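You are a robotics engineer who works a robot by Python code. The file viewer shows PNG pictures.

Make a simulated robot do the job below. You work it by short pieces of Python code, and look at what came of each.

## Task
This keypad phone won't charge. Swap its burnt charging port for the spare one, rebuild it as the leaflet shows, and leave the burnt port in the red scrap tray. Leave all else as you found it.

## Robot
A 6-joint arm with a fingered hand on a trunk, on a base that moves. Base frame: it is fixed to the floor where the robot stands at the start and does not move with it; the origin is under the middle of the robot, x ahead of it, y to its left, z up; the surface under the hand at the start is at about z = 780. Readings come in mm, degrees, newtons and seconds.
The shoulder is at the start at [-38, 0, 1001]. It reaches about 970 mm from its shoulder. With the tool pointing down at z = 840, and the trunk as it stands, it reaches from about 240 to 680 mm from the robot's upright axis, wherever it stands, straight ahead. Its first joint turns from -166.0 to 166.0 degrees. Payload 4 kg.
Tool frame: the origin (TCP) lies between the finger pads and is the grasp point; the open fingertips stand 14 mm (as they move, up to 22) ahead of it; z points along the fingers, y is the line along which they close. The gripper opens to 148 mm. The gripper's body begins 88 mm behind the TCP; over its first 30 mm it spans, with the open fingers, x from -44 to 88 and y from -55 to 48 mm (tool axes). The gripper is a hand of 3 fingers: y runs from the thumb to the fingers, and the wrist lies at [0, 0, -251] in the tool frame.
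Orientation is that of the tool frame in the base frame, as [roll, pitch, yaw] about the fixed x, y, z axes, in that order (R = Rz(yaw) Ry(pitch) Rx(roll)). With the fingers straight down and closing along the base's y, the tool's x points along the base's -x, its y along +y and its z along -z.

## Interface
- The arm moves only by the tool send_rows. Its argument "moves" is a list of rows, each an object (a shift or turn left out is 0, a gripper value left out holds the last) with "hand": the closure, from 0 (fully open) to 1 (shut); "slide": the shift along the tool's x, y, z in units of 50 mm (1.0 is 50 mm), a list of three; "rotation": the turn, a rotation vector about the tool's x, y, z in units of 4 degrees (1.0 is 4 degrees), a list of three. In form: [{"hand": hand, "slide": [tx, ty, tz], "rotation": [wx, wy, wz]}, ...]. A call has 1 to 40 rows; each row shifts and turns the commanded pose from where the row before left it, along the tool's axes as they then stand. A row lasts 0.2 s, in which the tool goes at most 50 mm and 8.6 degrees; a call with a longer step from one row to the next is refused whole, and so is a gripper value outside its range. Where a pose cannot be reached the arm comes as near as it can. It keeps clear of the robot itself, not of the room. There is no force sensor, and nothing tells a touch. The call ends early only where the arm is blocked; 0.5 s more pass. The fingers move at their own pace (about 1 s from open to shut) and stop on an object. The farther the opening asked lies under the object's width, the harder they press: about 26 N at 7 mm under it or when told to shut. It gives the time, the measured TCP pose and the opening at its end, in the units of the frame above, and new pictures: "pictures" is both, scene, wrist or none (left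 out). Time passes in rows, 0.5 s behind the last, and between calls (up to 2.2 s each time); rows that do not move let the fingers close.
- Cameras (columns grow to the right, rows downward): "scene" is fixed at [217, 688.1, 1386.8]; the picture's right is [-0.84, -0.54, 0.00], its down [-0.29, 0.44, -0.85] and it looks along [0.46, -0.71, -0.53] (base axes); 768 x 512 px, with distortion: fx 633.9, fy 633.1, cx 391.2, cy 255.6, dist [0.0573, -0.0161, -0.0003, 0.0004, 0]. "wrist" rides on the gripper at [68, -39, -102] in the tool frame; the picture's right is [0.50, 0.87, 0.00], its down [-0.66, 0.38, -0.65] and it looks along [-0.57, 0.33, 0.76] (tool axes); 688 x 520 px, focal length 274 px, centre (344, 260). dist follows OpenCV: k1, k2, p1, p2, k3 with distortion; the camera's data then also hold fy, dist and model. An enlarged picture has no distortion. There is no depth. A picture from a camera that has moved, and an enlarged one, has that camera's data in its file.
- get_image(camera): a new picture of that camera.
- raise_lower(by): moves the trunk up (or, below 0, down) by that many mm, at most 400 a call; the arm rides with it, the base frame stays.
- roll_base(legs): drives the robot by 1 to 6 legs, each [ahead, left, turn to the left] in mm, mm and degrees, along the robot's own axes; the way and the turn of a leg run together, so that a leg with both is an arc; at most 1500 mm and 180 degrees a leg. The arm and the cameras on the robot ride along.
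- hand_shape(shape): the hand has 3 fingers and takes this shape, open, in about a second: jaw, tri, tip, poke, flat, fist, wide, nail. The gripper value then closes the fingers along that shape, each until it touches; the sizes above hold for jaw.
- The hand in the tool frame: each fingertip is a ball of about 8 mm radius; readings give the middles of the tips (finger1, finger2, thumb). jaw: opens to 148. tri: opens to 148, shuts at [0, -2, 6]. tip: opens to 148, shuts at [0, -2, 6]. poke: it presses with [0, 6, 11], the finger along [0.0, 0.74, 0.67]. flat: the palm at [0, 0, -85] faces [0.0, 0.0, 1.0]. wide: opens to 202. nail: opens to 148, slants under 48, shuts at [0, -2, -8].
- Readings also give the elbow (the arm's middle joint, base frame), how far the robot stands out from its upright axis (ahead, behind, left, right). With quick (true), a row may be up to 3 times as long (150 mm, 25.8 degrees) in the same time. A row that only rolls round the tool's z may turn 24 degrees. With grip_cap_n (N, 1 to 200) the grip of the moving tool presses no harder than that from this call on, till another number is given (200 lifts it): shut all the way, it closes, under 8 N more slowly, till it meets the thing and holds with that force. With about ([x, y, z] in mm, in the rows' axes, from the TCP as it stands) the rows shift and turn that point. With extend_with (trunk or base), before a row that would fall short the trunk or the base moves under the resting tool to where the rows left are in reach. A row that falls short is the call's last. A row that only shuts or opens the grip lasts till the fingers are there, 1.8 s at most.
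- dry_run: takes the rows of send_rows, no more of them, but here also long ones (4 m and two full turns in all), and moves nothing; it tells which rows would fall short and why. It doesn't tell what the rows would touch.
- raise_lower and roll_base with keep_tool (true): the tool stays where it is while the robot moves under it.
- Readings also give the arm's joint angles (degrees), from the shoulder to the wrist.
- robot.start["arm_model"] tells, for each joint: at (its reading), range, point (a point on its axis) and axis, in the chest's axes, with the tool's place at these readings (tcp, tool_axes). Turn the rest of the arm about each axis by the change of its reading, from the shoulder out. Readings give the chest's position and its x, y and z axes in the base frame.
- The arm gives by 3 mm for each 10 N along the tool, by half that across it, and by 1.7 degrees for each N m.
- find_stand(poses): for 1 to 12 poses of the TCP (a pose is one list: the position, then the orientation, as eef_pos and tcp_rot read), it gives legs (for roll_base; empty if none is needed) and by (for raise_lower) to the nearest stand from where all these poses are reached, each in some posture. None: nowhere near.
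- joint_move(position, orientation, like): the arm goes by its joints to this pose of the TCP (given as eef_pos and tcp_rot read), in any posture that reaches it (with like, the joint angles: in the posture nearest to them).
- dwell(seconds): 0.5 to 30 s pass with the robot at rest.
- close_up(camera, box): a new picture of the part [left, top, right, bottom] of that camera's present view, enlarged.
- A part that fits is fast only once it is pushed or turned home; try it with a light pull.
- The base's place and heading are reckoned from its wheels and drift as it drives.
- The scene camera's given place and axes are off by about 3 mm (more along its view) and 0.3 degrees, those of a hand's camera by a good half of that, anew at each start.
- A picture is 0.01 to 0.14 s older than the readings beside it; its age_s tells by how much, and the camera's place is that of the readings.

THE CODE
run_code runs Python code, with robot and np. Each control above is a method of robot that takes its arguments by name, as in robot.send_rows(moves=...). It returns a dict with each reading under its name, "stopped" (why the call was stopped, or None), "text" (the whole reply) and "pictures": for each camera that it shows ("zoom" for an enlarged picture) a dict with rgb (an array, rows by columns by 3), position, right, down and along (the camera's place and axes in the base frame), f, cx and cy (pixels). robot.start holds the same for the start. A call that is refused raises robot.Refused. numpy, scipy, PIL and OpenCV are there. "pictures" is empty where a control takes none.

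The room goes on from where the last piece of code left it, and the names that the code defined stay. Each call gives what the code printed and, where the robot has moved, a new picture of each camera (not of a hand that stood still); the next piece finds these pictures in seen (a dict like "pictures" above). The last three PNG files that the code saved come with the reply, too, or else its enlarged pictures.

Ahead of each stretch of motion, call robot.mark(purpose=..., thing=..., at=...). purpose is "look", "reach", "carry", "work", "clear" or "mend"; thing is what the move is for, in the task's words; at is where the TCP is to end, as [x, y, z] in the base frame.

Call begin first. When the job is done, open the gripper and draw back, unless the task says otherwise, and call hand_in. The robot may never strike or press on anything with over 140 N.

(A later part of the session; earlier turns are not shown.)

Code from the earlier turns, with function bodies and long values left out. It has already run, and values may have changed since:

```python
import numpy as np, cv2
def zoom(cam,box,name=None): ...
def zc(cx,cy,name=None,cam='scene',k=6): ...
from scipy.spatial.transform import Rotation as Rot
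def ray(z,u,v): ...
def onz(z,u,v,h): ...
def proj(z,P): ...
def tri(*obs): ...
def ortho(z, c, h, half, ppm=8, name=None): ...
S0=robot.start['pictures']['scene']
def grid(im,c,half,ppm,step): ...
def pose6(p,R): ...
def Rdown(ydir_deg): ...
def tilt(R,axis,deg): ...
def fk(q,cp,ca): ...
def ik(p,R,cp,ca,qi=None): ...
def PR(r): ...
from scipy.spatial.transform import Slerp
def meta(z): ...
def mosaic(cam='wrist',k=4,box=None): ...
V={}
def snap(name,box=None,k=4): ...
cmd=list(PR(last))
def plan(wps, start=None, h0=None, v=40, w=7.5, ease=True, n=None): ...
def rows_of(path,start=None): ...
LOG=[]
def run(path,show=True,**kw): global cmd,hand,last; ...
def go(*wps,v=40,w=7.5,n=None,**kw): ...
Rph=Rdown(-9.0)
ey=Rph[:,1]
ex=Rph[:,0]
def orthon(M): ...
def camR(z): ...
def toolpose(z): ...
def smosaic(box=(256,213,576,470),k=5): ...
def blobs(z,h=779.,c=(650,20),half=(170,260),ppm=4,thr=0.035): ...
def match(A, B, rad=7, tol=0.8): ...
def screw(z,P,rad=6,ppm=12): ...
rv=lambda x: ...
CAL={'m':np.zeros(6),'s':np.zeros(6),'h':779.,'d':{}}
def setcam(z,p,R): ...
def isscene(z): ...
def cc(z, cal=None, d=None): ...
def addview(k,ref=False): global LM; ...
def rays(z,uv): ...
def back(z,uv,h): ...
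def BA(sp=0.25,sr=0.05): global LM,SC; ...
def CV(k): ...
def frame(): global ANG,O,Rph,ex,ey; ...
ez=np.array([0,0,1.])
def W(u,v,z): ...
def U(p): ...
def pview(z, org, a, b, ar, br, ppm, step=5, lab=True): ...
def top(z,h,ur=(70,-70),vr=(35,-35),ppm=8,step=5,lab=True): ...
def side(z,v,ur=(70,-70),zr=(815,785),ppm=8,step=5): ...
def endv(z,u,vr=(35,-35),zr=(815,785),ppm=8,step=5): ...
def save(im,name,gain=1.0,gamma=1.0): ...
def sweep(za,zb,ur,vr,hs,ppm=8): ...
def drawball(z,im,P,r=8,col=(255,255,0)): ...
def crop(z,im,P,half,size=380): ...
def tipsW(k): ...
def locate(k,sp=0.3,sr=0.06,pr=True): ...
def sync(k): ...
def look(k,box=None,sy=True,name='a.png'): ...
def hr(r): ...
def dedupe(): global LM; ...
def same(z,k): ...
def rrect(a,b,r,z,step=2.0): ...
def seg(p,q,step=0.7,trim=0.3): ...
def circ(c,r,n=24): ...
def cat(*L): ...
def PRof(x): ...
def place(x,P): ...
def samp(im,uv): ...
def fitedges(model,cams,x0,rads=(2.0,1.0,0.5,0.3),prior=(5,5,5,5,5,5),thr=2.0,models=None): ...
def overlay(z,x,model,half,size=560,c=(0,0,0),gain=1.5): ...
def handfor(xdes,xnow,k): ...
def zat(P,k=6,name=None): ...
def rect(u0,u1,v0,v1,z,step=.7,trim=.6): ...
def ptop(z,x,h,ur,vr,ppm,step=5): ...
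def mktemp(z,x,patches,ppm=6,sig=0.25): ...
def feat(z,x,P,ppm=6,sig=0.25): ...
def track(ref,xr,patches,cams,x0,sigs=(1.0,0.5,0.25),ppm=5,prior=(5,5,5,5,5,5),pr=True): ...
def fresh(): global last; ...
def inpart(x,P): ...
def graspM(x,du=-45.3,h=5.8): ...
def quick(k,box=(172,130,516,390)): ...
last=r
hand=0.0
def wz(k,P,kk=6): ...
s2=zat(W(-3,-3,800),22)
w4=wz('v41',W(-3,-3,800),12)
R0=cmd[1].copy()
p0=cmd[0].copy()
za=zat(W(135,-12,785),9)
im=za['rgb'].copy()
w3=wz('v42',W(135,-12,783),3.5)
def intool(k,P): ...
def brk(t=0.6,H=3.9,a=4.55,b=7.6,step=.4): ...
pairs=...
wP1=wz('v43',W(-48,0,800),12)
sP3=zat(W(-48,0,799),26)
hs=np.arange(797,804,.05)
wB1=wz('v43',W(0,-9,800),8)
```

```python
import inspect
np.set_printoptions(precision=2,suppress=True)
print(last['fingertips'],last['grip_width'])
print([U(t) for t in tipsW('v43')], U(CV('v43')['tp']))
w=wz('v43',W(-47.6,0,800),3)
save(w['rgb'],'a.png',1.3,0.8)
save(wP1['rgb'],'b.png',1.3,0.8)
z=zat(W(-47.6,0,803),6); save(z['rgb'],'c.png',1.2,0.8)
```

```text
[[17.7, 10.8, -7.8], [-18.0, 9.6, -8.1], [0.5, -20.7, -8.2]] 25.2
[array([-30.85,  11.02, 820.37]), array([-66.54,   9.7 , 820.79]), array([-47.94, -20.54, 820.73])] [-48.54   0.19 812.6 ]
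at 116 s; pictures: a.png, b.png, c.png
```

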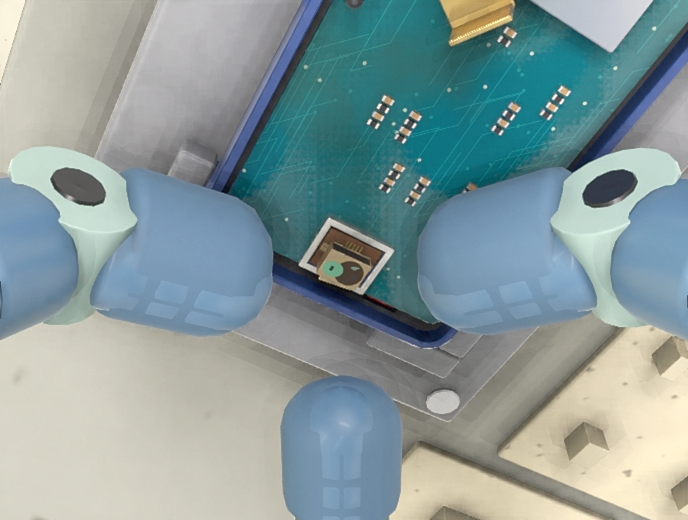

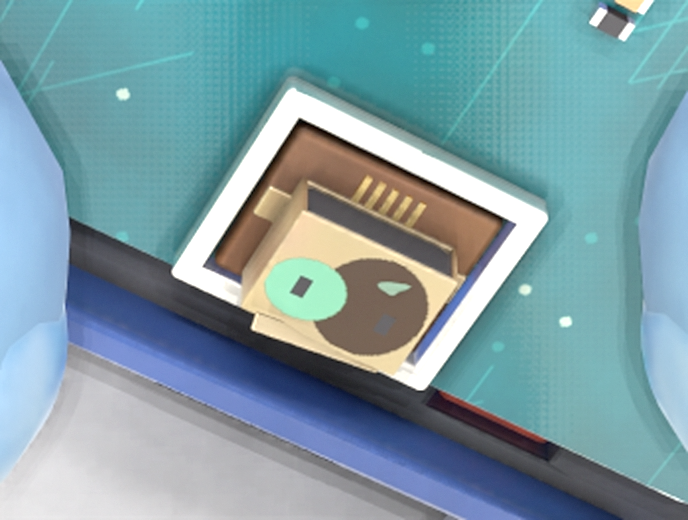

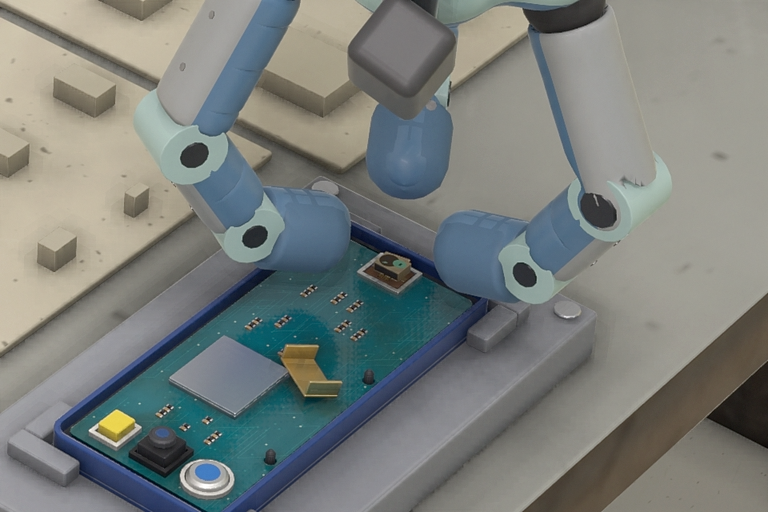

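```python
sync('v43')
pP=W(-48.55,0.3,802.9)
robot.mark(purpose='reach',thing='burnt charging port',at=[float(a) for a in pP])
path=plan([(W(-48.55,0.25,807),Rph,0.88,4),(pP,Rph,0.9,3)])
r=run(path)
z=look('v44',sy=False)
print([U(t) for t in tipsW('v44')])
s=zat(W(-47.6,0,803),6); save(s['rgb'],'c.png',1.2,0.8)
```

```text
t 117.7 stop None cmd [504.69 -20.01 802.9 ] meas-cmd [-0.29  0.21  0.8 ] rot [ 0.15  0.28 -0.33] hand 0.9 w 15.9 [[13.3, 7.2, -8.7], [-12.1, 7.1, -8.5], [0.4, -16.5, -7.9]] chest [142.2, 120.4, 1007.6]
v44 blobs 116 matched 99 screws [3]
v44 d [ 0.26  0.44  0.05  0.06 -0.    0.02] rms 0.14 TCP uvz [-48.93  -0.57 803.14] rot vs phone (tool axes) [0.19 0.13 0.18]
   true-cmd uvz [-0.38 -0.87  0.24] [0.19 0.13 0.18]
[array([-35.68,   6.7 , 811.85]), array([-61.08,   6.52, 811.59]), array([-48.5 , -17.04, 811.1 ])]
at 118 s; pictures: scene, wrist, a.png, c.png
```

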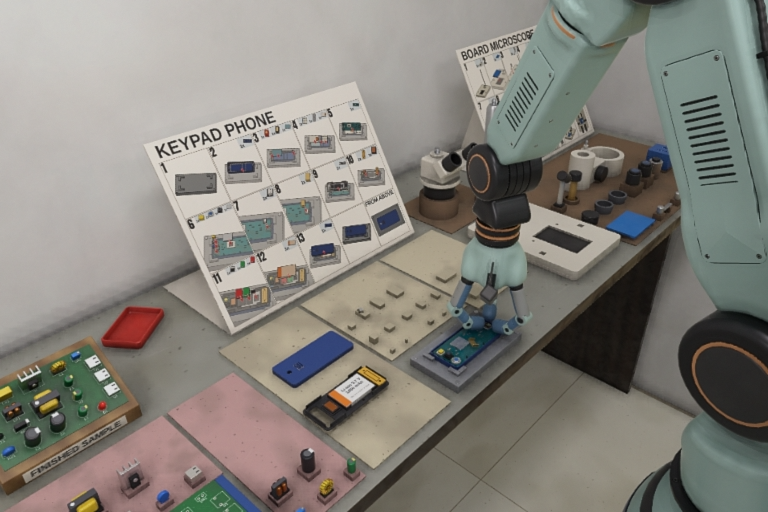

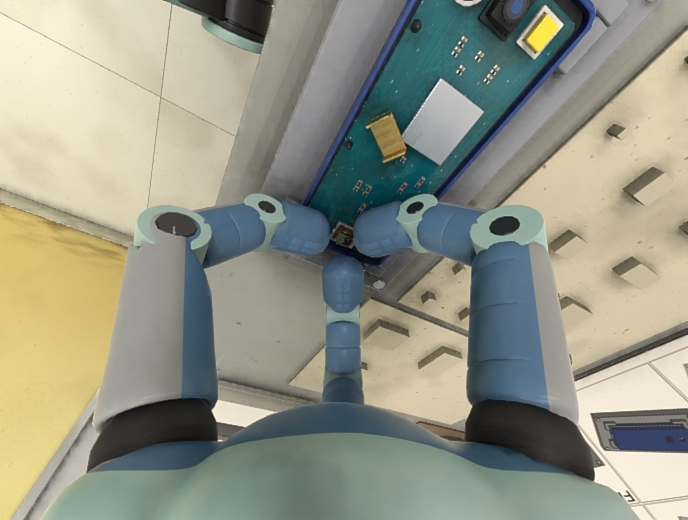

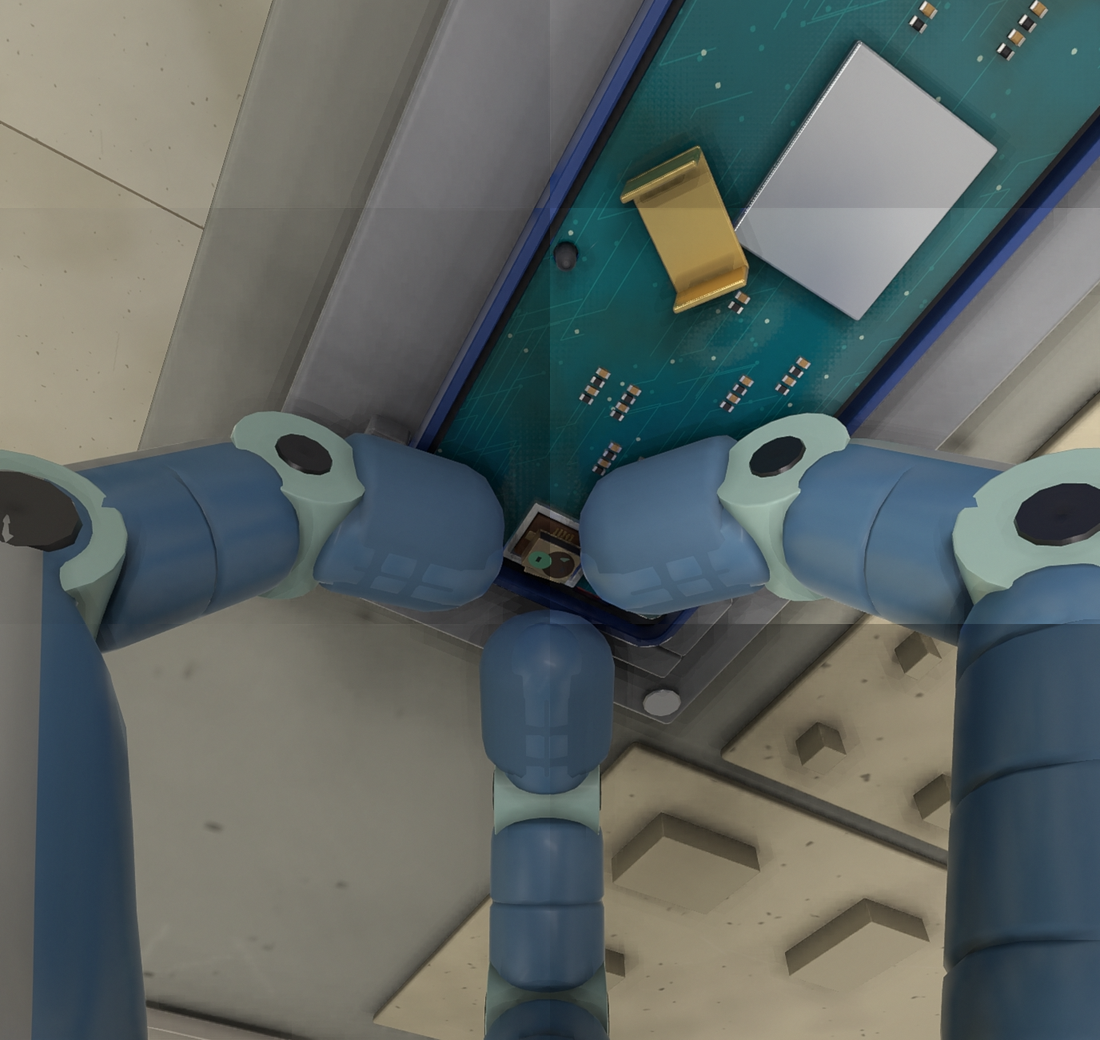

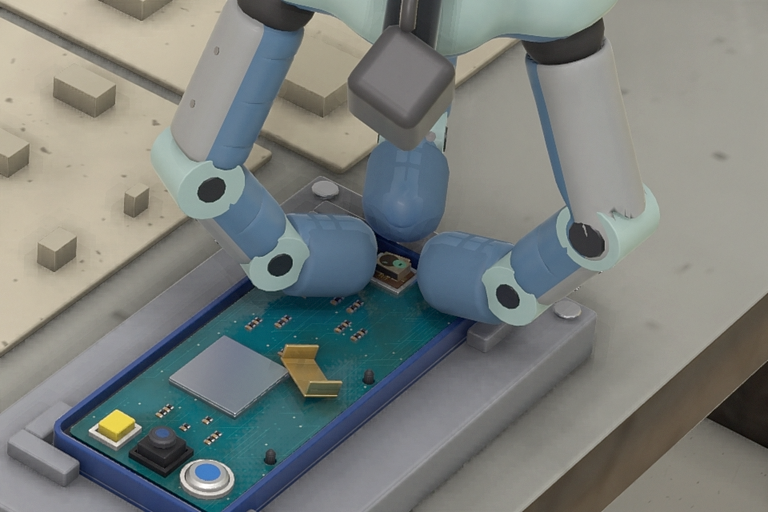

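```python
sync('v44')
pP=W(-48.55,0.3,802.0)
robot.mark(purpose='reach',thing='burnt charging port',at=[float(a) for a in pP])
r=run([(pP,Rph,0.9)])
z=quick('v45')
print([U(t) for t in tipsW('v45')])
for l in LOG[-12:]:
    print(U(l[0]),round(l[2],2),l[3]['fingertips'],l[3]['grip_width'])
```

```text
t 118.2 stop None cmd [504.69 -20.01 802.  ] meas-cmd [-0.89 -0.39  1.1 ] rot [-0.33 -0.15  0.27] hand 0.9 w 15.2 [[14.0, 7.9, -7.6], [-12.8, 7.3, -7.9], [0.4, -16.5, -7.9]] chest [142.3, 120.4, 1007.6]
v45 blobs 44 matched 39 screws [3]
v45 d [0.02 0.17 0.25 0.11 0.04 0.02] rms 0.26 TCP uvz [-48.57   0.34 802.04] rot vs phone (tool axes) [-0.13 -0.19 -0.32]
[array([-34.5 ,   8.14, 809.61]), array([-61.31,   7.69, 810.  ]), array([-48.24, -16.18, 809.9 ])]
[-47.75   2.   803.6 ] 0.82 [[19.0, 11.0, -7.9], [-18.1, 10.9, -8.2], [-0.2, -21.4, -7.8]] 26.1
[-47.75   2.   801.6 ] 0.82 [[19.0, 11.0, -7.9], [-18.1, 10.9, -8.2], [-0.2, -21.4, -7.8]] 26.1
[-47.85   2.1  799.5 ] 0.82 [[19.0, 11.0, -7.9], [-18.1, 10.9, -8.2], [-0.2, -21.4, -7.8]] 26.1
[-47.85   2.1  799.5 ] 1.0 [[10.4, 6.6, -8.8], [-16.4, 8.8, -8.3], [-0.3, -14.5, -8.9]] 14.1
[-47.6   1.5 802.6] 0.83 [[17.9, 11.0, -7.7], [-18.7, 9.5, -7.6], [-0.5, -20.1, -9.0]] 25.1
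[-47.65   1.9  802.45] 1.0 [[10.2, 4.7, -6.9], [-11.0, 5.9, -7.0], [0.1, -13.6, -7.3]] 8.3
[-48.     1.87 810.45] 1.0 [[10.4, 6.1, -8.7], [-10.0, 6.1, -7.1], [0.1, -13.6, -7.3]] 8.5
[135.  -12.  787.3] 1.0 [[6.0, 4.3, -6.7], [-5.2, 4.3, -6.8], [0.2, -8.7, -7.1]] 0.0
[135.62 -11.94 780.13] 0.92 [[11.4, 6.3, -8.8], [-11.5, 6.5, -9.3], [0.4, -14.3, -9.3]] 11.7
[-48.   0. 812.] 0.82 [[17.7, 10.8, -7.8], [-18.0, 9.6, -8.1], [0.5, -20.7, -8.2]] 25.2
[-48.55   0.3  802.9 ] 0.9 [[13.3, 7.2, -8.7], [-12.1, 7.1, -8.5], [0.4, -16.5, -7.9]] 15.9
[-48.55   0.3  802.  ] 0.9 [[14.0, 7.9, -7.6], [-12.8, 7.3, -7.9], [0.4, -16.5, -7.9]] 15.2
at 118 s; pictures: scene, wrist, 851_zoom.png
```

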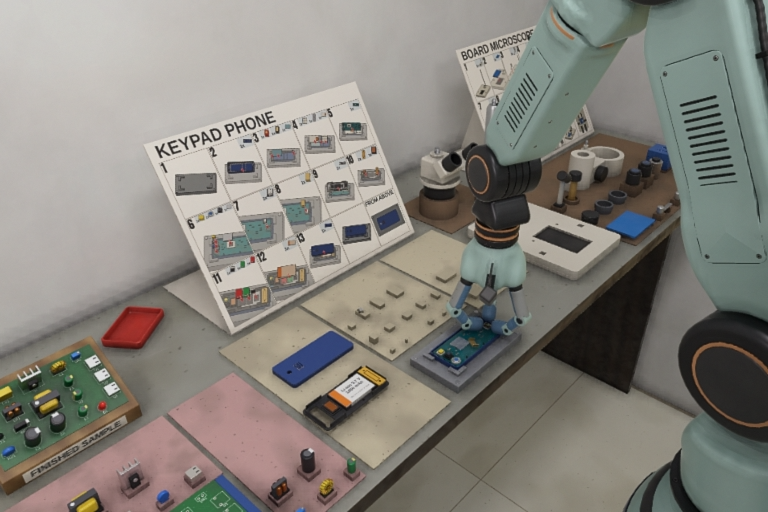

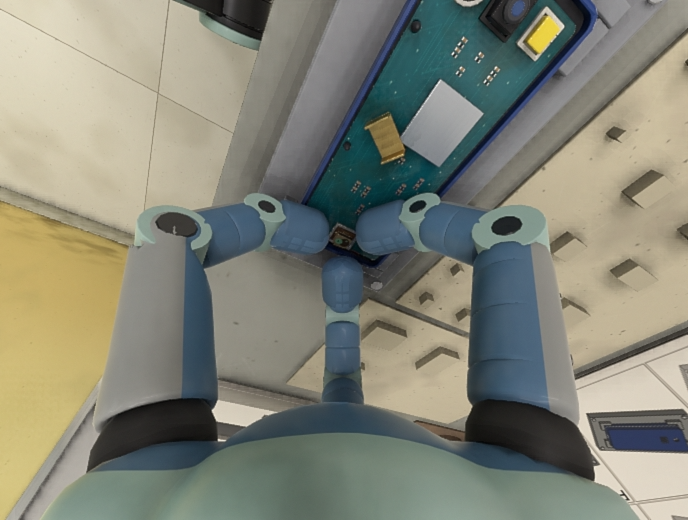

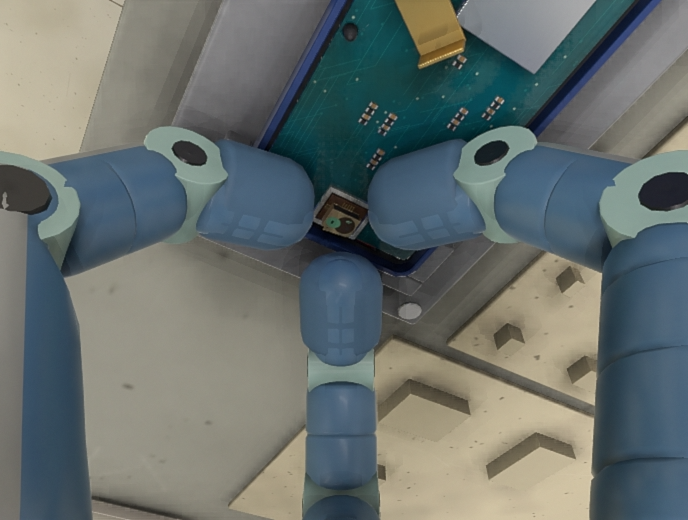

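```python
robot.mark(purpose='work',thing='burnt charging port: pinch and pull it out of its seat',at=[float(a) for a in W(-48.55,0.3,812)])
r=run([(cmd[0],cmd[1],1.0)]*3,grip_cap_n=3.5)
z=quick('v46')
print([U(t) for t in tipsW('v46')])
s=zat(W(-47.6,0,803),6); save(s['rgb'],'c.png',1.2,0.8)
w=wz('v46',W(-47.6,0,800),5); save(w['rgb'],'b.png',1.6,0.7)
```

```text
t 119.3 stop None cmd [504.69 -20.01 802.  ] meas-cmd [-0.79 -0.49  1.2 ] rot [-0.35 -0.25  0.27] hand 1.0 w 1.0 [[7.8, 3.4, -7.1], [-8.4, 5.0, -7.0], [-0.3, -8.9, -7.9]] chest [142.2, 120.4, 1007.6]
v46 blobs 38 matched 34 screws [3]
v46 d [-0.04  0.31  0.34  0.05  0.    0.1 ] rms 0.27 TCP uvz [-48.55   0.33 802.25] rot vs phone (tool axes) [-0.22 -0.25 -0.39]
[array([-40.7 ,   3.65, 809.33]), array([-56.89,   5.36, 809.31]), array([-48.88,  -8.6 , 810.12])]
at 119 s; pictures: scene, wrist, c.png, b.png
```

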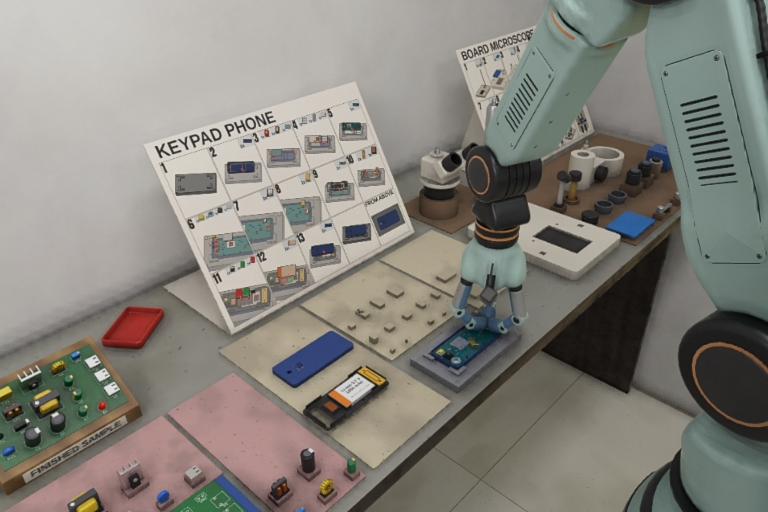

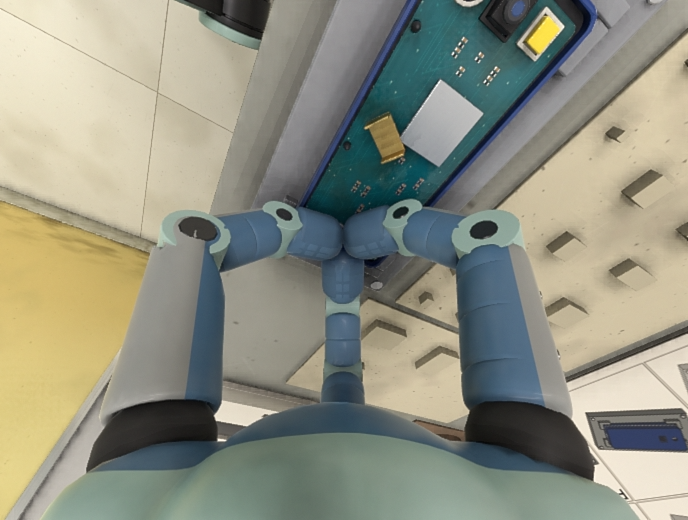

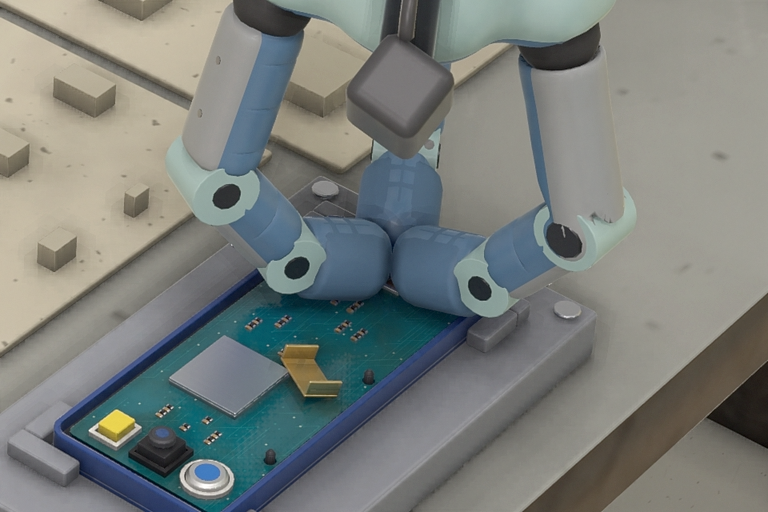

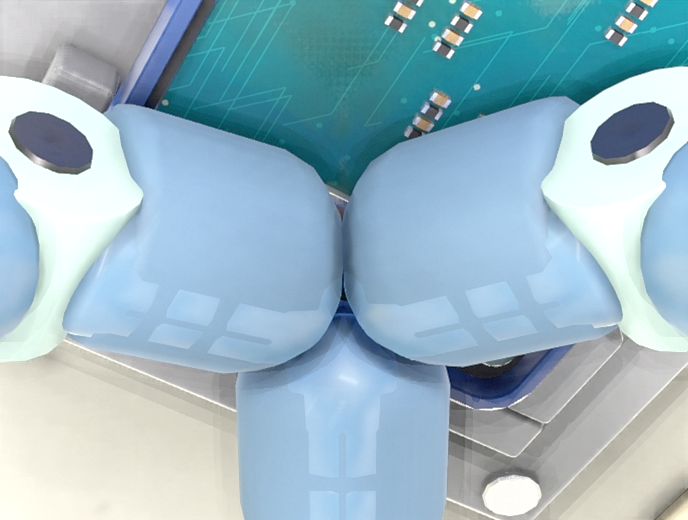

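```python
p0=cmd[0].copy();R0=cmd[1].copy()
r=run([(p0,R0,1.0),(p0+[0,0,2],R0,1.0),(p0+[0,0,6],R0,1.0),(p0+[0,0,12],R0,1.0),(p0+[0,0,17],R0,1.0)])
z=quick('v47')
print([U(t) for t in tipsW('v47')])
s=zat(W(-47.6,0,808),6); save(s['rgb'],'c.png',1.2,0.8)
w=wz('v47',W(-47.6,0,800),5); save(w['rgb'],'b.png',1.6,0.7)
```

```text
t 120.6 stop None cmd [504.69 -20.01 819.  ] meas-cmd [-0.29  0.11  0.2 ] rot [-0.35 -0.25  0.27] hand 1.0 w 1.3 [[7.8, 4.9, -6.2], [-8.4, 5.0, -7.0], [-0.3, -8.9, -7.9]] chest [142.1, 120.5, 1007.6]
v47 blobs 55 matched 46 screws [3]
v47 d [ 0.88 -0.79 -0.76  0.06  0.01  0.14] rms 0.31 TCP uvz [-48.17  -0.2  818.86] rot vs phone (tool axes) [-0.17 -0.19 -0.32]
[array([-40.32,   4.63, 825.05]), array([-56.52,   4.82, 825.9 ]), array([-48.49,  -9.13, 826.73])]
at 121 s; pictures: scene, wrist, c.png, b.png
```

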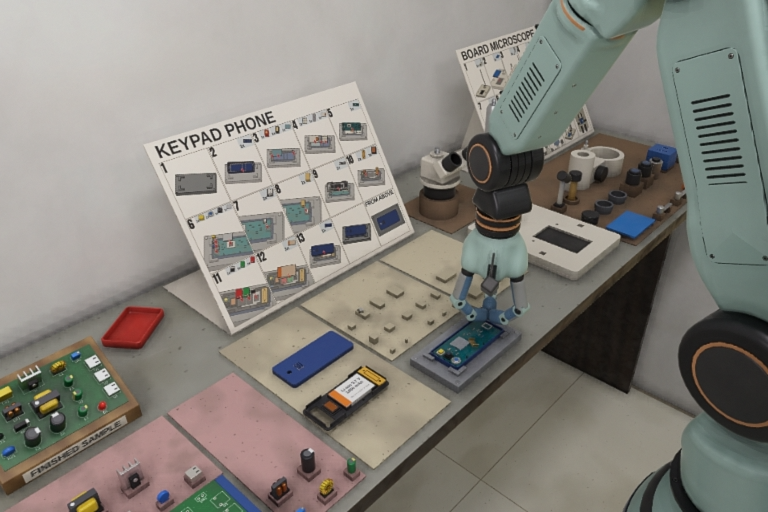

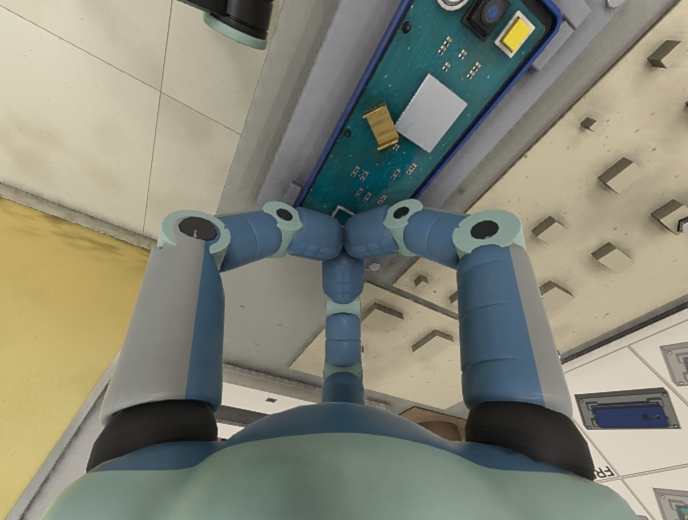

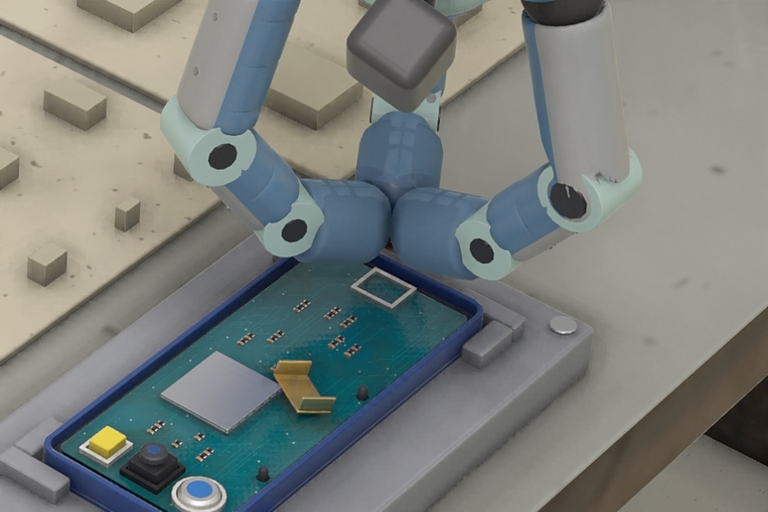

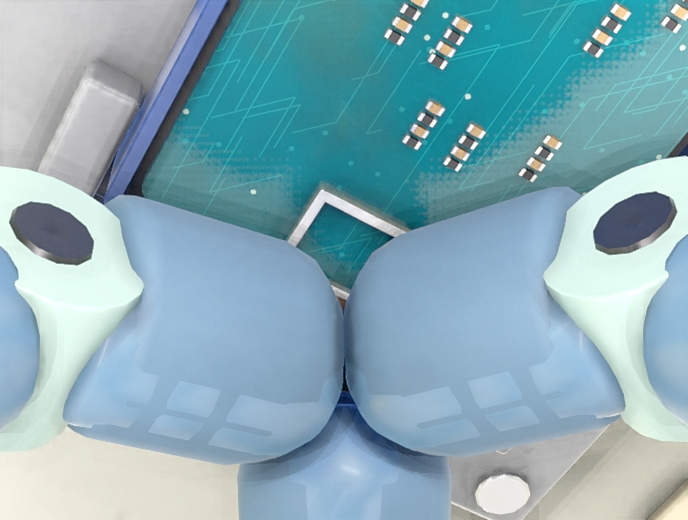

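```python
Psp=W(41,174,789)
sSp2=zat(Psp,6)
wSp2=wz('v47',Psp,6) if proj(CV('v47'),Psp)[0][0]<0 else None
m=cc(meta(V['v47']),CAL,CAL['d']['v47']);m.update(f=274.2,cx=344.,cy=260.)
print(proj(m,Psp))
wSp2=same(zoom('wrist',[688-115,172,688,172+87]),'v47')
sT=zat([953,257,785],6)
a=np.hstack([top(sSp2,790.3,(56,26),(189,159),16),top(wSp2,790.3,(56,26),(189,159),16)])
save(a,'a.png',1.2,0.9)
save(sT['rgb'],'b.png',1.1,0.9)
save(wSp2['rgb'],'c.png',1.1,0.9)
print(ex,ey)
```

```text
[[680.95 225.96]]
[0.17 0.99 0.  ] [ 0.99 -0.17  0.  ]
at 121 s; pictures: a.png, b.png, c.png
```

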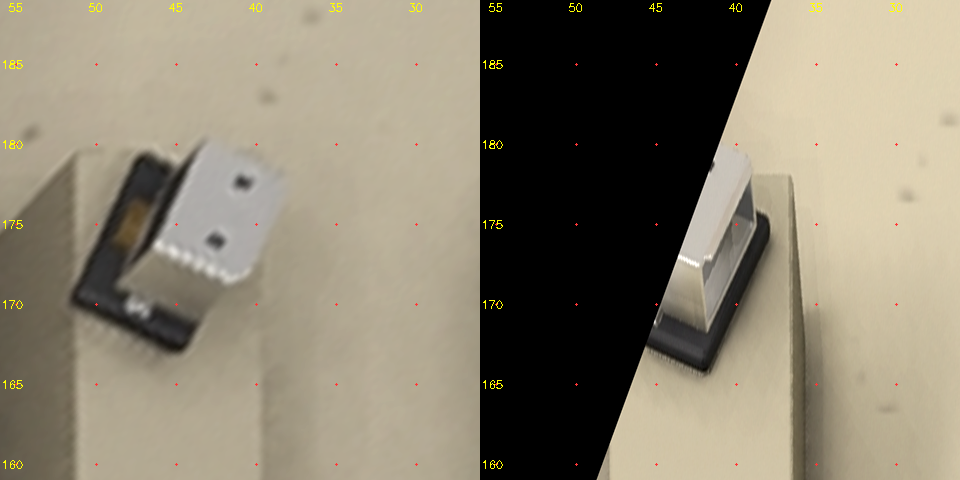

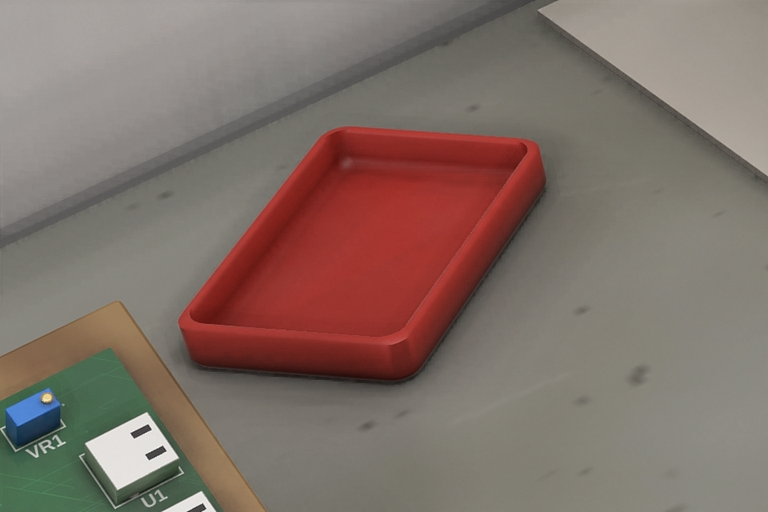

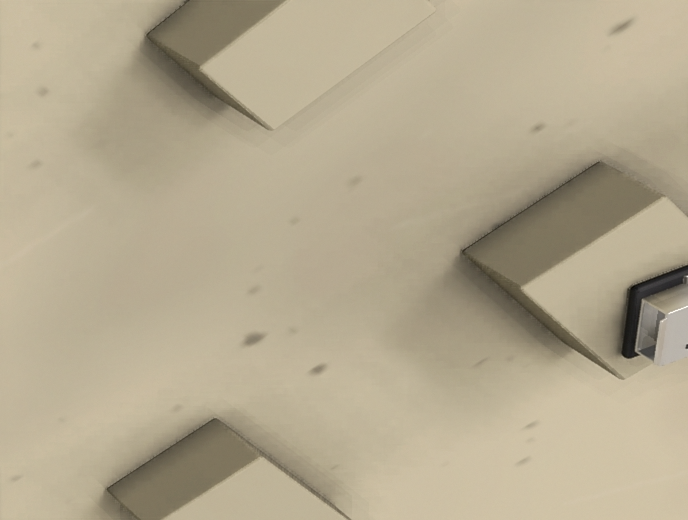

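```python
Rsp=rv([0,0,-28])@Rph
def leanR(R,az,t):
    a=np.radians(az);ax=np.array([np.sin(a),-np.cos(a),0]);return rv(ax*t)@R
for t in (15,20,25,30):
    RT=leanR(Rsp,11,t);pT=np.array([943,270,797.])
    path=plan([([600,130,850],Rsp,1.0),([800,262,850],leanR(Rsp,11,t*0.5),1.0),([935,269,818],RT,1.0),(pT,RT,1.0,10)],v=35)
    try:
        d=robot.dry_run(moves=rows_of(path));print(t,RT[:,2],len(path),d['text'][:600])
    except robot.Refused as e: print(t,e)
```

```text
15 [ 0.25  0.05 -0.97] 20 every row is in reach
fingertips at the last pose, as now bent (base frame): [[949.0, 275.0, 807.0], [940.0, 262.0, 804.0], [933.0, 277.0, 804.0]]
20 [ 0.34  0.07 -0.94] 20 every row is in reach
fingertips at the last pose, as now bent (base frame): [[948.0, 275.0, 808.0], [939.0, 262.0, 804.0], [933.0, 277.0, 803.0]]
25 [ 0.41  0.08 -0.91] 20 every row is in reach
fingertips at the last pose, as now bent (base frame): [[947.0, 274.0, 808.0], [939.0, 262.0, 803.0], [932.0, 277.0, 803.0]]
30 [ 0.49  0.1  -0.87] 20 every row is in reach
fingertips at the last pose, as now bent (base frame): [[947.0, 274.0, 809.0], [938.0, 262.0, 803.0], [932.0, 277.0, 802.0]]
at 121 s; pictures: scene, wrist
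```

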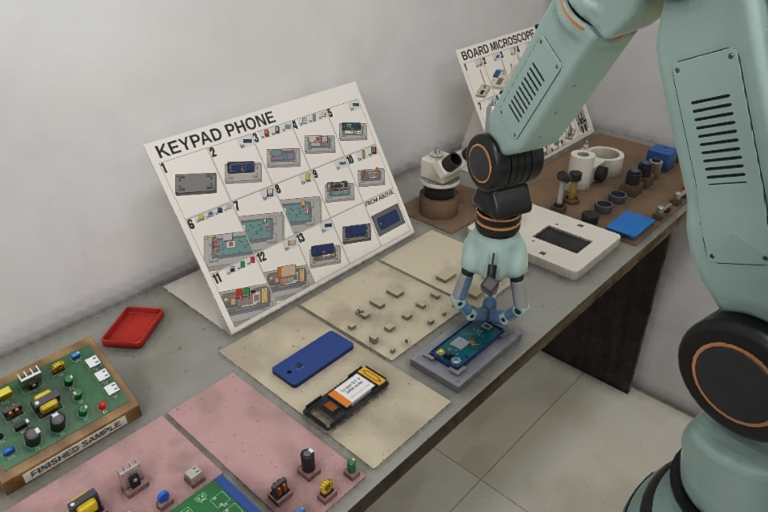

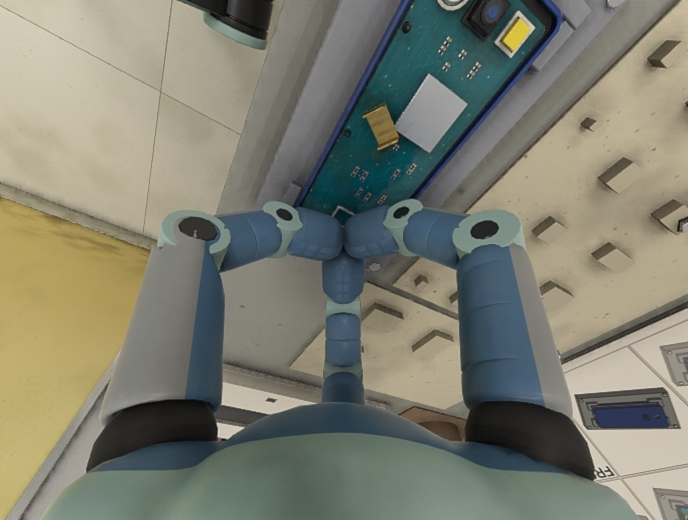

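```python
zs_=cc(S0)
print('leaflet',onz(zs_,233,333,780),onz(zs_,165,288,780),onz(zs_,413,234,780))
RT=leanR(Rsp,11,18);pT=np.array([943,270,797.])
robot.mark(purpose='carry',thing='burnt charging port to the red scrap tray',at=[float(a) for a in pT])
# smooth curve
from scipy.interpolate import CubicSpline
def curve(wps,v=30,w=6,start=None,h0=None,acc=4):
    p,R=start or cmd;h=hand if h0 is None else h0
    P=np.array([p]+[np.array(a[0],float) for a in wps]);Rs=[R]+[a[1] for a in wps];Hs=[h]+[a[2] for a in wps]
    d=[max(np.linalg.norm(P[i+1]-P[i])/(wps[i][3] if len(wps[i])>3 else v),np.degrees(Rot.from_matrix(Rs[i].T@Rs[i+1]).magnitude())/w,1e-2) for i in range(len(P)-1)]
    S=np.r_[0,np.cumsum(d)]
    from scipy.interpolate import PchipInterpolator as PI
    f=PI(S,P);sl=Slerp(S,Rot.from_matrix(np.array(Rs)))
    N=int(np.ceil(S[-1]+acc*0.9));wt=np.ones(N)
    for i in range(min(acc,N//2)): wt[i]=wt[-1-i]=(i+1)/(acc+1)
    s=np.minimum(np.cumsum(wt)/wt.sum()*S[-1],S[-1])
    return [(f(x),sl(x).as_matrix(),float(np.interp(x,S,Hs))) for x in s]
path=curve([([560,60,838],rv([0,0,-8])@Rph,1.0),([760,262,835],leanR(Rsp,11,6),1.0),([900,274,825],leanR(Rsp,11,17),1.0),([940,270,806],RT,1.0,20)],v=32)
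print(len(path),np.array([p for p,R,h in path]).round(0)[::2])
d=robot.dry_run(moves=rows_of(path));print(d['text'][:200])
r=run(path)
sT2=zat([945,265,800],5);save(sT2['rgb'],'b.png',1.1,0.9)
print(r['fingertips'],r['elbow'] if 'elbow' in r else r.keys())
```

```text
leaflet [828.68 183.   780.  ] [1009.55  157.21  780.  ] [ 756.09 -223.28  780.  ]
23 [[508. -15. 821.]
 [525.  11. 829.]
 [557.  56. 838.]
 [596. 108. 838.]
 [637. 164. 837.]
 [681. 215. 837.]
 [728. 251. 836.]
 [782. 265. 834.]
 [850. 272. 831.]
 [906. 274. 824.]
 [931. 272. 812.]
 [940. 270. 806.]]
every row is in reach
fingertips at the last pose, as now bent (base frame): [[945.0, 275.0, 816.0], [936.0, 262.0, 813.0], [930.0, 277.0, 813.0]]
t 125.8 stop None cmd [940. 270. 806.] meas-cmd [0.2 2.7 0.9] rot [-0.51 -0.19  0.03] hand 1.0 w 1.4 [[8.1, 5.1, -8.3], [-8.4, 5.0, -7.0], [-0.3, -8.9, -7.9]] chest [142.1, 120.4, 1007.6]
[[8.1, 5.1, -8.3], [-8.4, 5.0, -7.0], [-0.3, -8.9, -7.9]] [528.6, 188.6, 1104.1]
at 126 s; pictures: scene, wrist, b.png
```

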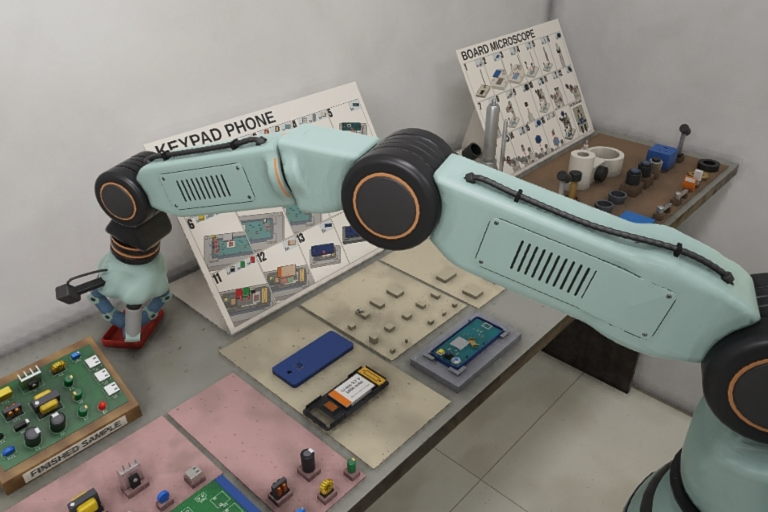

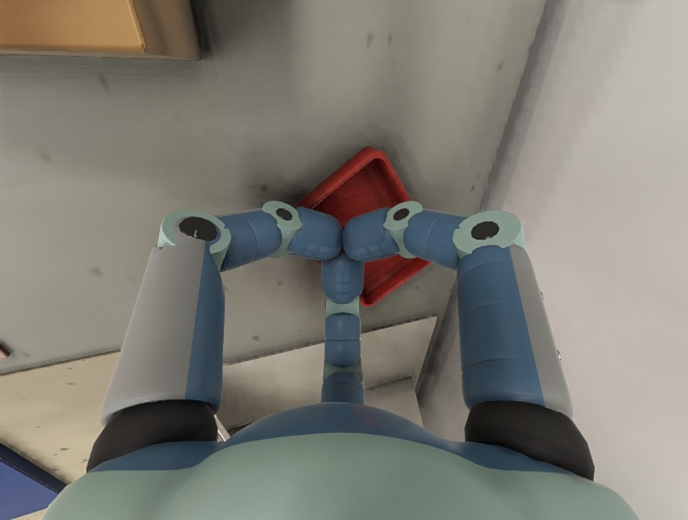

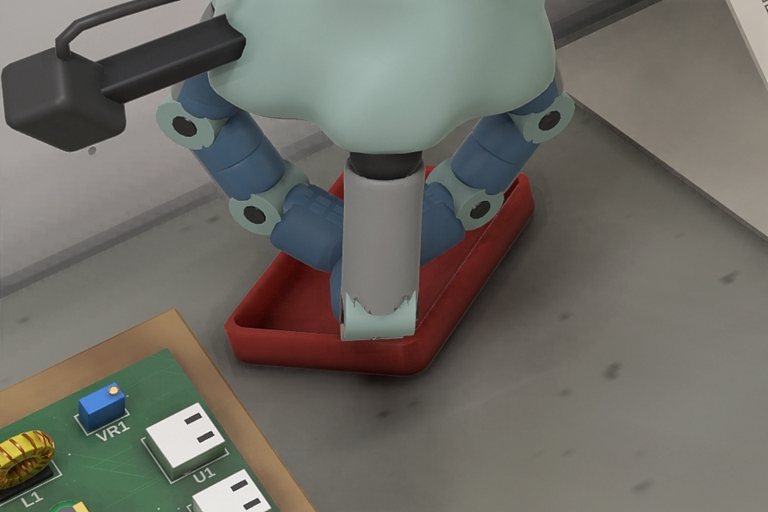

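```python
wv=seen['wrist']
print(tri((wv,372,149),(sT2,226,326)), tri((wv,368,304),(cc(sT),335,129)))
pT=np.array([947,264,791.5])
robot.mark(purpose='carry',thing='burnt charging port into the red scrap tray',at=[float(a) for a in pT])
path=plan([(pT,RT,1.0,7)])
r=run(path)
robot.mark(purpose='clear',thing='burnt charging port in the red scrap tray',at=[930.,272.,825.])
r=run([(pT,RT,0.86)]*2+plan([([941,267,812],RT,0.82,10)],h0=0.86))
sT2=zat([945,265,795],6);save(sT2['rgb'],'b.png',1.1,0.9)
w=zoom('wrist',[258,160,430,290]);save(w['rgb'],'a.png',1.3,0.8)
```

```text
(array([961.24, 309.13, 796.17]), array([0.63, 0.63])) (array([937.23, 269.68, 841.71]), array([1.39, 1.39]))
t 126.8 stop None cmd [947.  264.  791.5] meas-cmd [-1.4  2.1  4.1] rot [-0.21 -0.29  0.05] hand 1.0 w 0.4 [[7.8, 3.2, -7.8], [-8.4, 5.0, -7.0], [-0.3, -8.9, -7.9]] chest [141.8, 120.4, 1007.6]
t 129.3 stop None cmd [941. 267. 812.] meas-cmd [-0.4  1.6  1.6] rot [-0.26 -0.37  0.13] hand 0.82 w 26.1 [[18.1, 9.7, -9.2], [-18.4, 10.0, -7.8], [-0.7, -20.6, -8.5]] chest [142.1, 120.4, 1007.6]
at 129 s; pictures: scene, wrist, b.png, a.png
```

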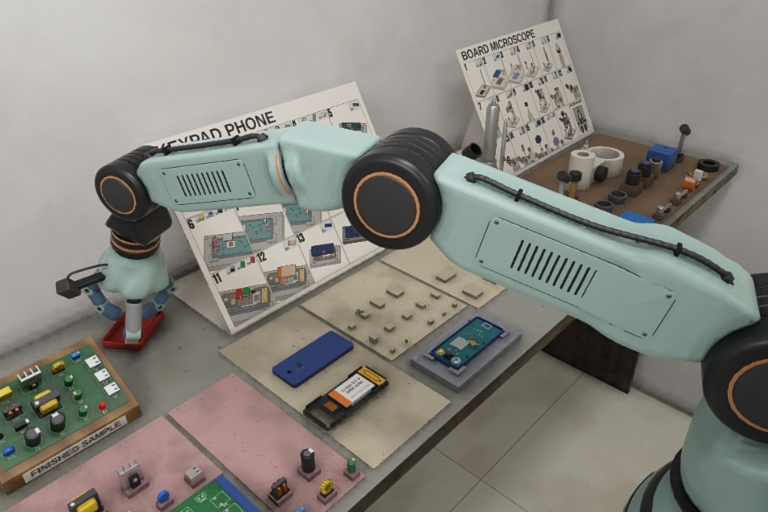

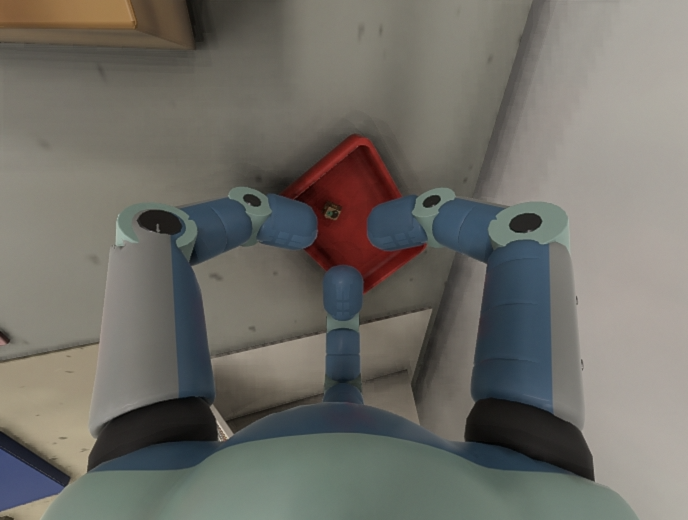

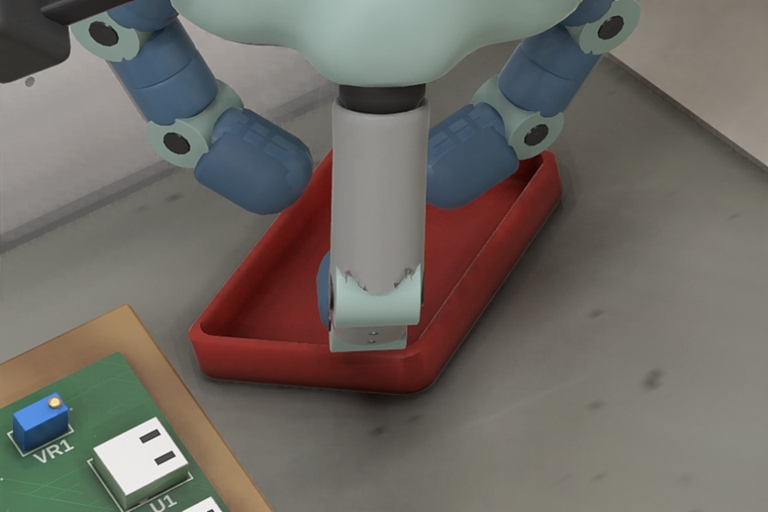

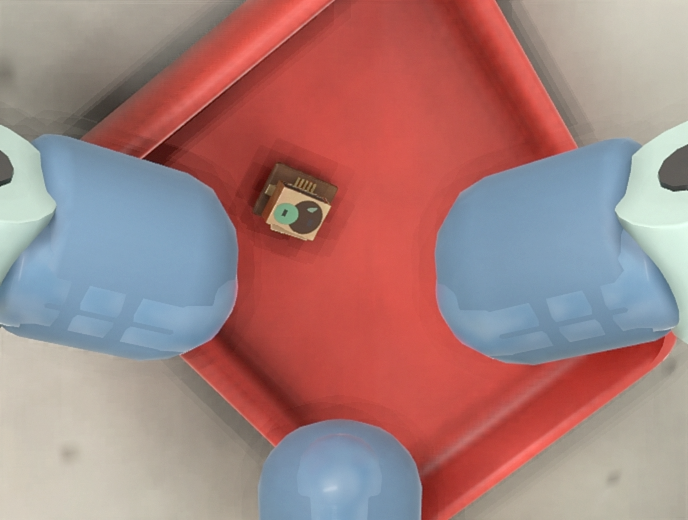

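```python
pS=W(42.3,175.6,803)
robot.mark(purpose='reach',thing='spare charging port',at=[float(a) for a in pS])
path=curve([([900,272,830],leanR(Rsp,11,16),0.82),([770,225,838],leanR(Rsp,11,5),0.82),(pS+[8,35,22],Rsp,0.82),(pS,Rsp,0.82,16)],v=36,acc=3)
print(len(path),np.array([p for p,R,h in path]).round(0))
# clearance of the knuckles from the leaflet's foot line
a=np.array([828.7,183]);b=np.array([756.1,-223.3]);t_=(a-b)/np.linalg.norm(a-b);n_=np.array([t_[1],-t_[0]])
for p,R,h in path:
    kn=[p+R@np.array([72*np.sin(x),72*np.cos(x),-38]) for x in np.radians([60,-60,180])]+[p+R@np.array([85,-49,-102])]
    print([(int((k_[:2]-a)@n_),int((k_[:2]-a)@t_)) for k_ in kn])
```

```text
16 [[933. 269. 816.]
 [918. 271. 824.]
 [894. 272. 831.]
 [860. 266. 834.]
 [824. 255. 836.]
 [792. 240. 838.]
 [768. 223. 838.]
 [748. 197. 837.]
 [731. 162. 835.]
 [716. 125. 832.]
 [705.  92. 828.]
 [699.  71. 824.]
 [695.  56. 817.]
 [693.  47. 810.]
 [693.  42. 805.]
 [693.  40. 803.]]
[(134, 136), (81, 27), (15, 132), (53, 189)]
[(119, 136), (66, 26), (0, 132), (39, 189)]
[(97, 133), (43, 23), (-22, 129), (18, 186)]
[(66, 122), (11, 12), (-54, 118), (-10, 177)]
[(36, 105), (-20, -4), (-86, 100), (-38, 161)]
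[(9, 86), (-47, -24), (-114, 80), (-63, 142)]
[(-9, 65), (-66, -44), (-133, 60), (-79, 123)]
[(-23, 37), (-80, -73), (-147, 32), (-92, 95)]
[(-33, 0), (-91, -110), (-158, -5), (-101, 58)]
[(-41, -39), (-98, -149), (-165, -44), (-107, 19)]
[(-45, -72), (-102, -183), (-169, -78), (-110, -13)]
[(-46, -94), (-104, -205), (-171, -100), (-111, -35)]
[(-48, -110), (-105, -220), (-172, -115), (-113, -50)]
[(-48, -119), (-105, -230), (-173, -124), (-113, -60)]
[(-48, -123), (-105, -234), (-172, -129), (-113, -64)]
[(-48, -125), (-105, -236), (-172, -131), (-113, -66)]
at 129 s; pictures: none, as the robot has not moved
```

```python
path=curve([([900,278,830],leanR(Rsp,11,16),0.82),([810,268,836],leanR(Rsp,11,8),0.82),([735,190,836],leanR(Rsp,11,2),0.82),(pS+[2,35,22],Rsp,0.82),(pS,Rsp,0.82,16)],v=36,acc=3)
for p,R,h in path[:10]:
    kn=[p+R@np.array([72*np.sin(x),72*np.cos(x),-38]) for x in np.radians([60,-60])]
    print([(int((k_[:2]-a)@n_),int((k_[:2]-a)@t_)) for k_ in kn])
r=run(path)
z=look('v48',sy=False)
wS=wz('v48',W(42.5,175.6,789.5),6);sS=zat(W(42.5,175.6,795),6)
save(wS['rgb'],'b.png',1.0,1.0);save(sS['rgb'],'c.png',1.2,0.9)
```

```text
[(134, 137), (81, 28)]
[(119, 140), (65, 31)]
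[(95, 139), (41, 29)]
[(63, 131), (7, 21)]
[(31, 120), (-24, 10)]
[(6, 105), (-50, -4)]
[(-14, 76), (-71, -33)]
[(-29, 42), (-86, -68)]
[(-39, 8), (-97, -101)]
[(-47, -30), (-105, -141)]
t 132.9 stop None cmd [692.65  40.44 803.  ] meas-cmd [0.15 1.66 1.3 ] rot [-0.34 -0.12  0.07] hand 0.82 w 26.1 [[18.1, 9.7, -9.2], [-18.4, 10.0, -7.8], [-0.7, -20.6, -8.5]] chest [142.1, 120.5, 1007.6]
v48 blobs 140 matched 125 screws []
v48 d [-0.15  0.25  0.31  0.01  0.05 -0.01] rms 0.17 TCP uvz [ 44.06 175.85 803.66] rot vs phone (tool axes) [-0.23 -0.12 27.94]
   true-cmd uvz [1.76 0.25 0.66] [-0.25 -0.06 -0.06]
at 133 s; pictures: scene, wrist, a.png, b.png, c.png
```

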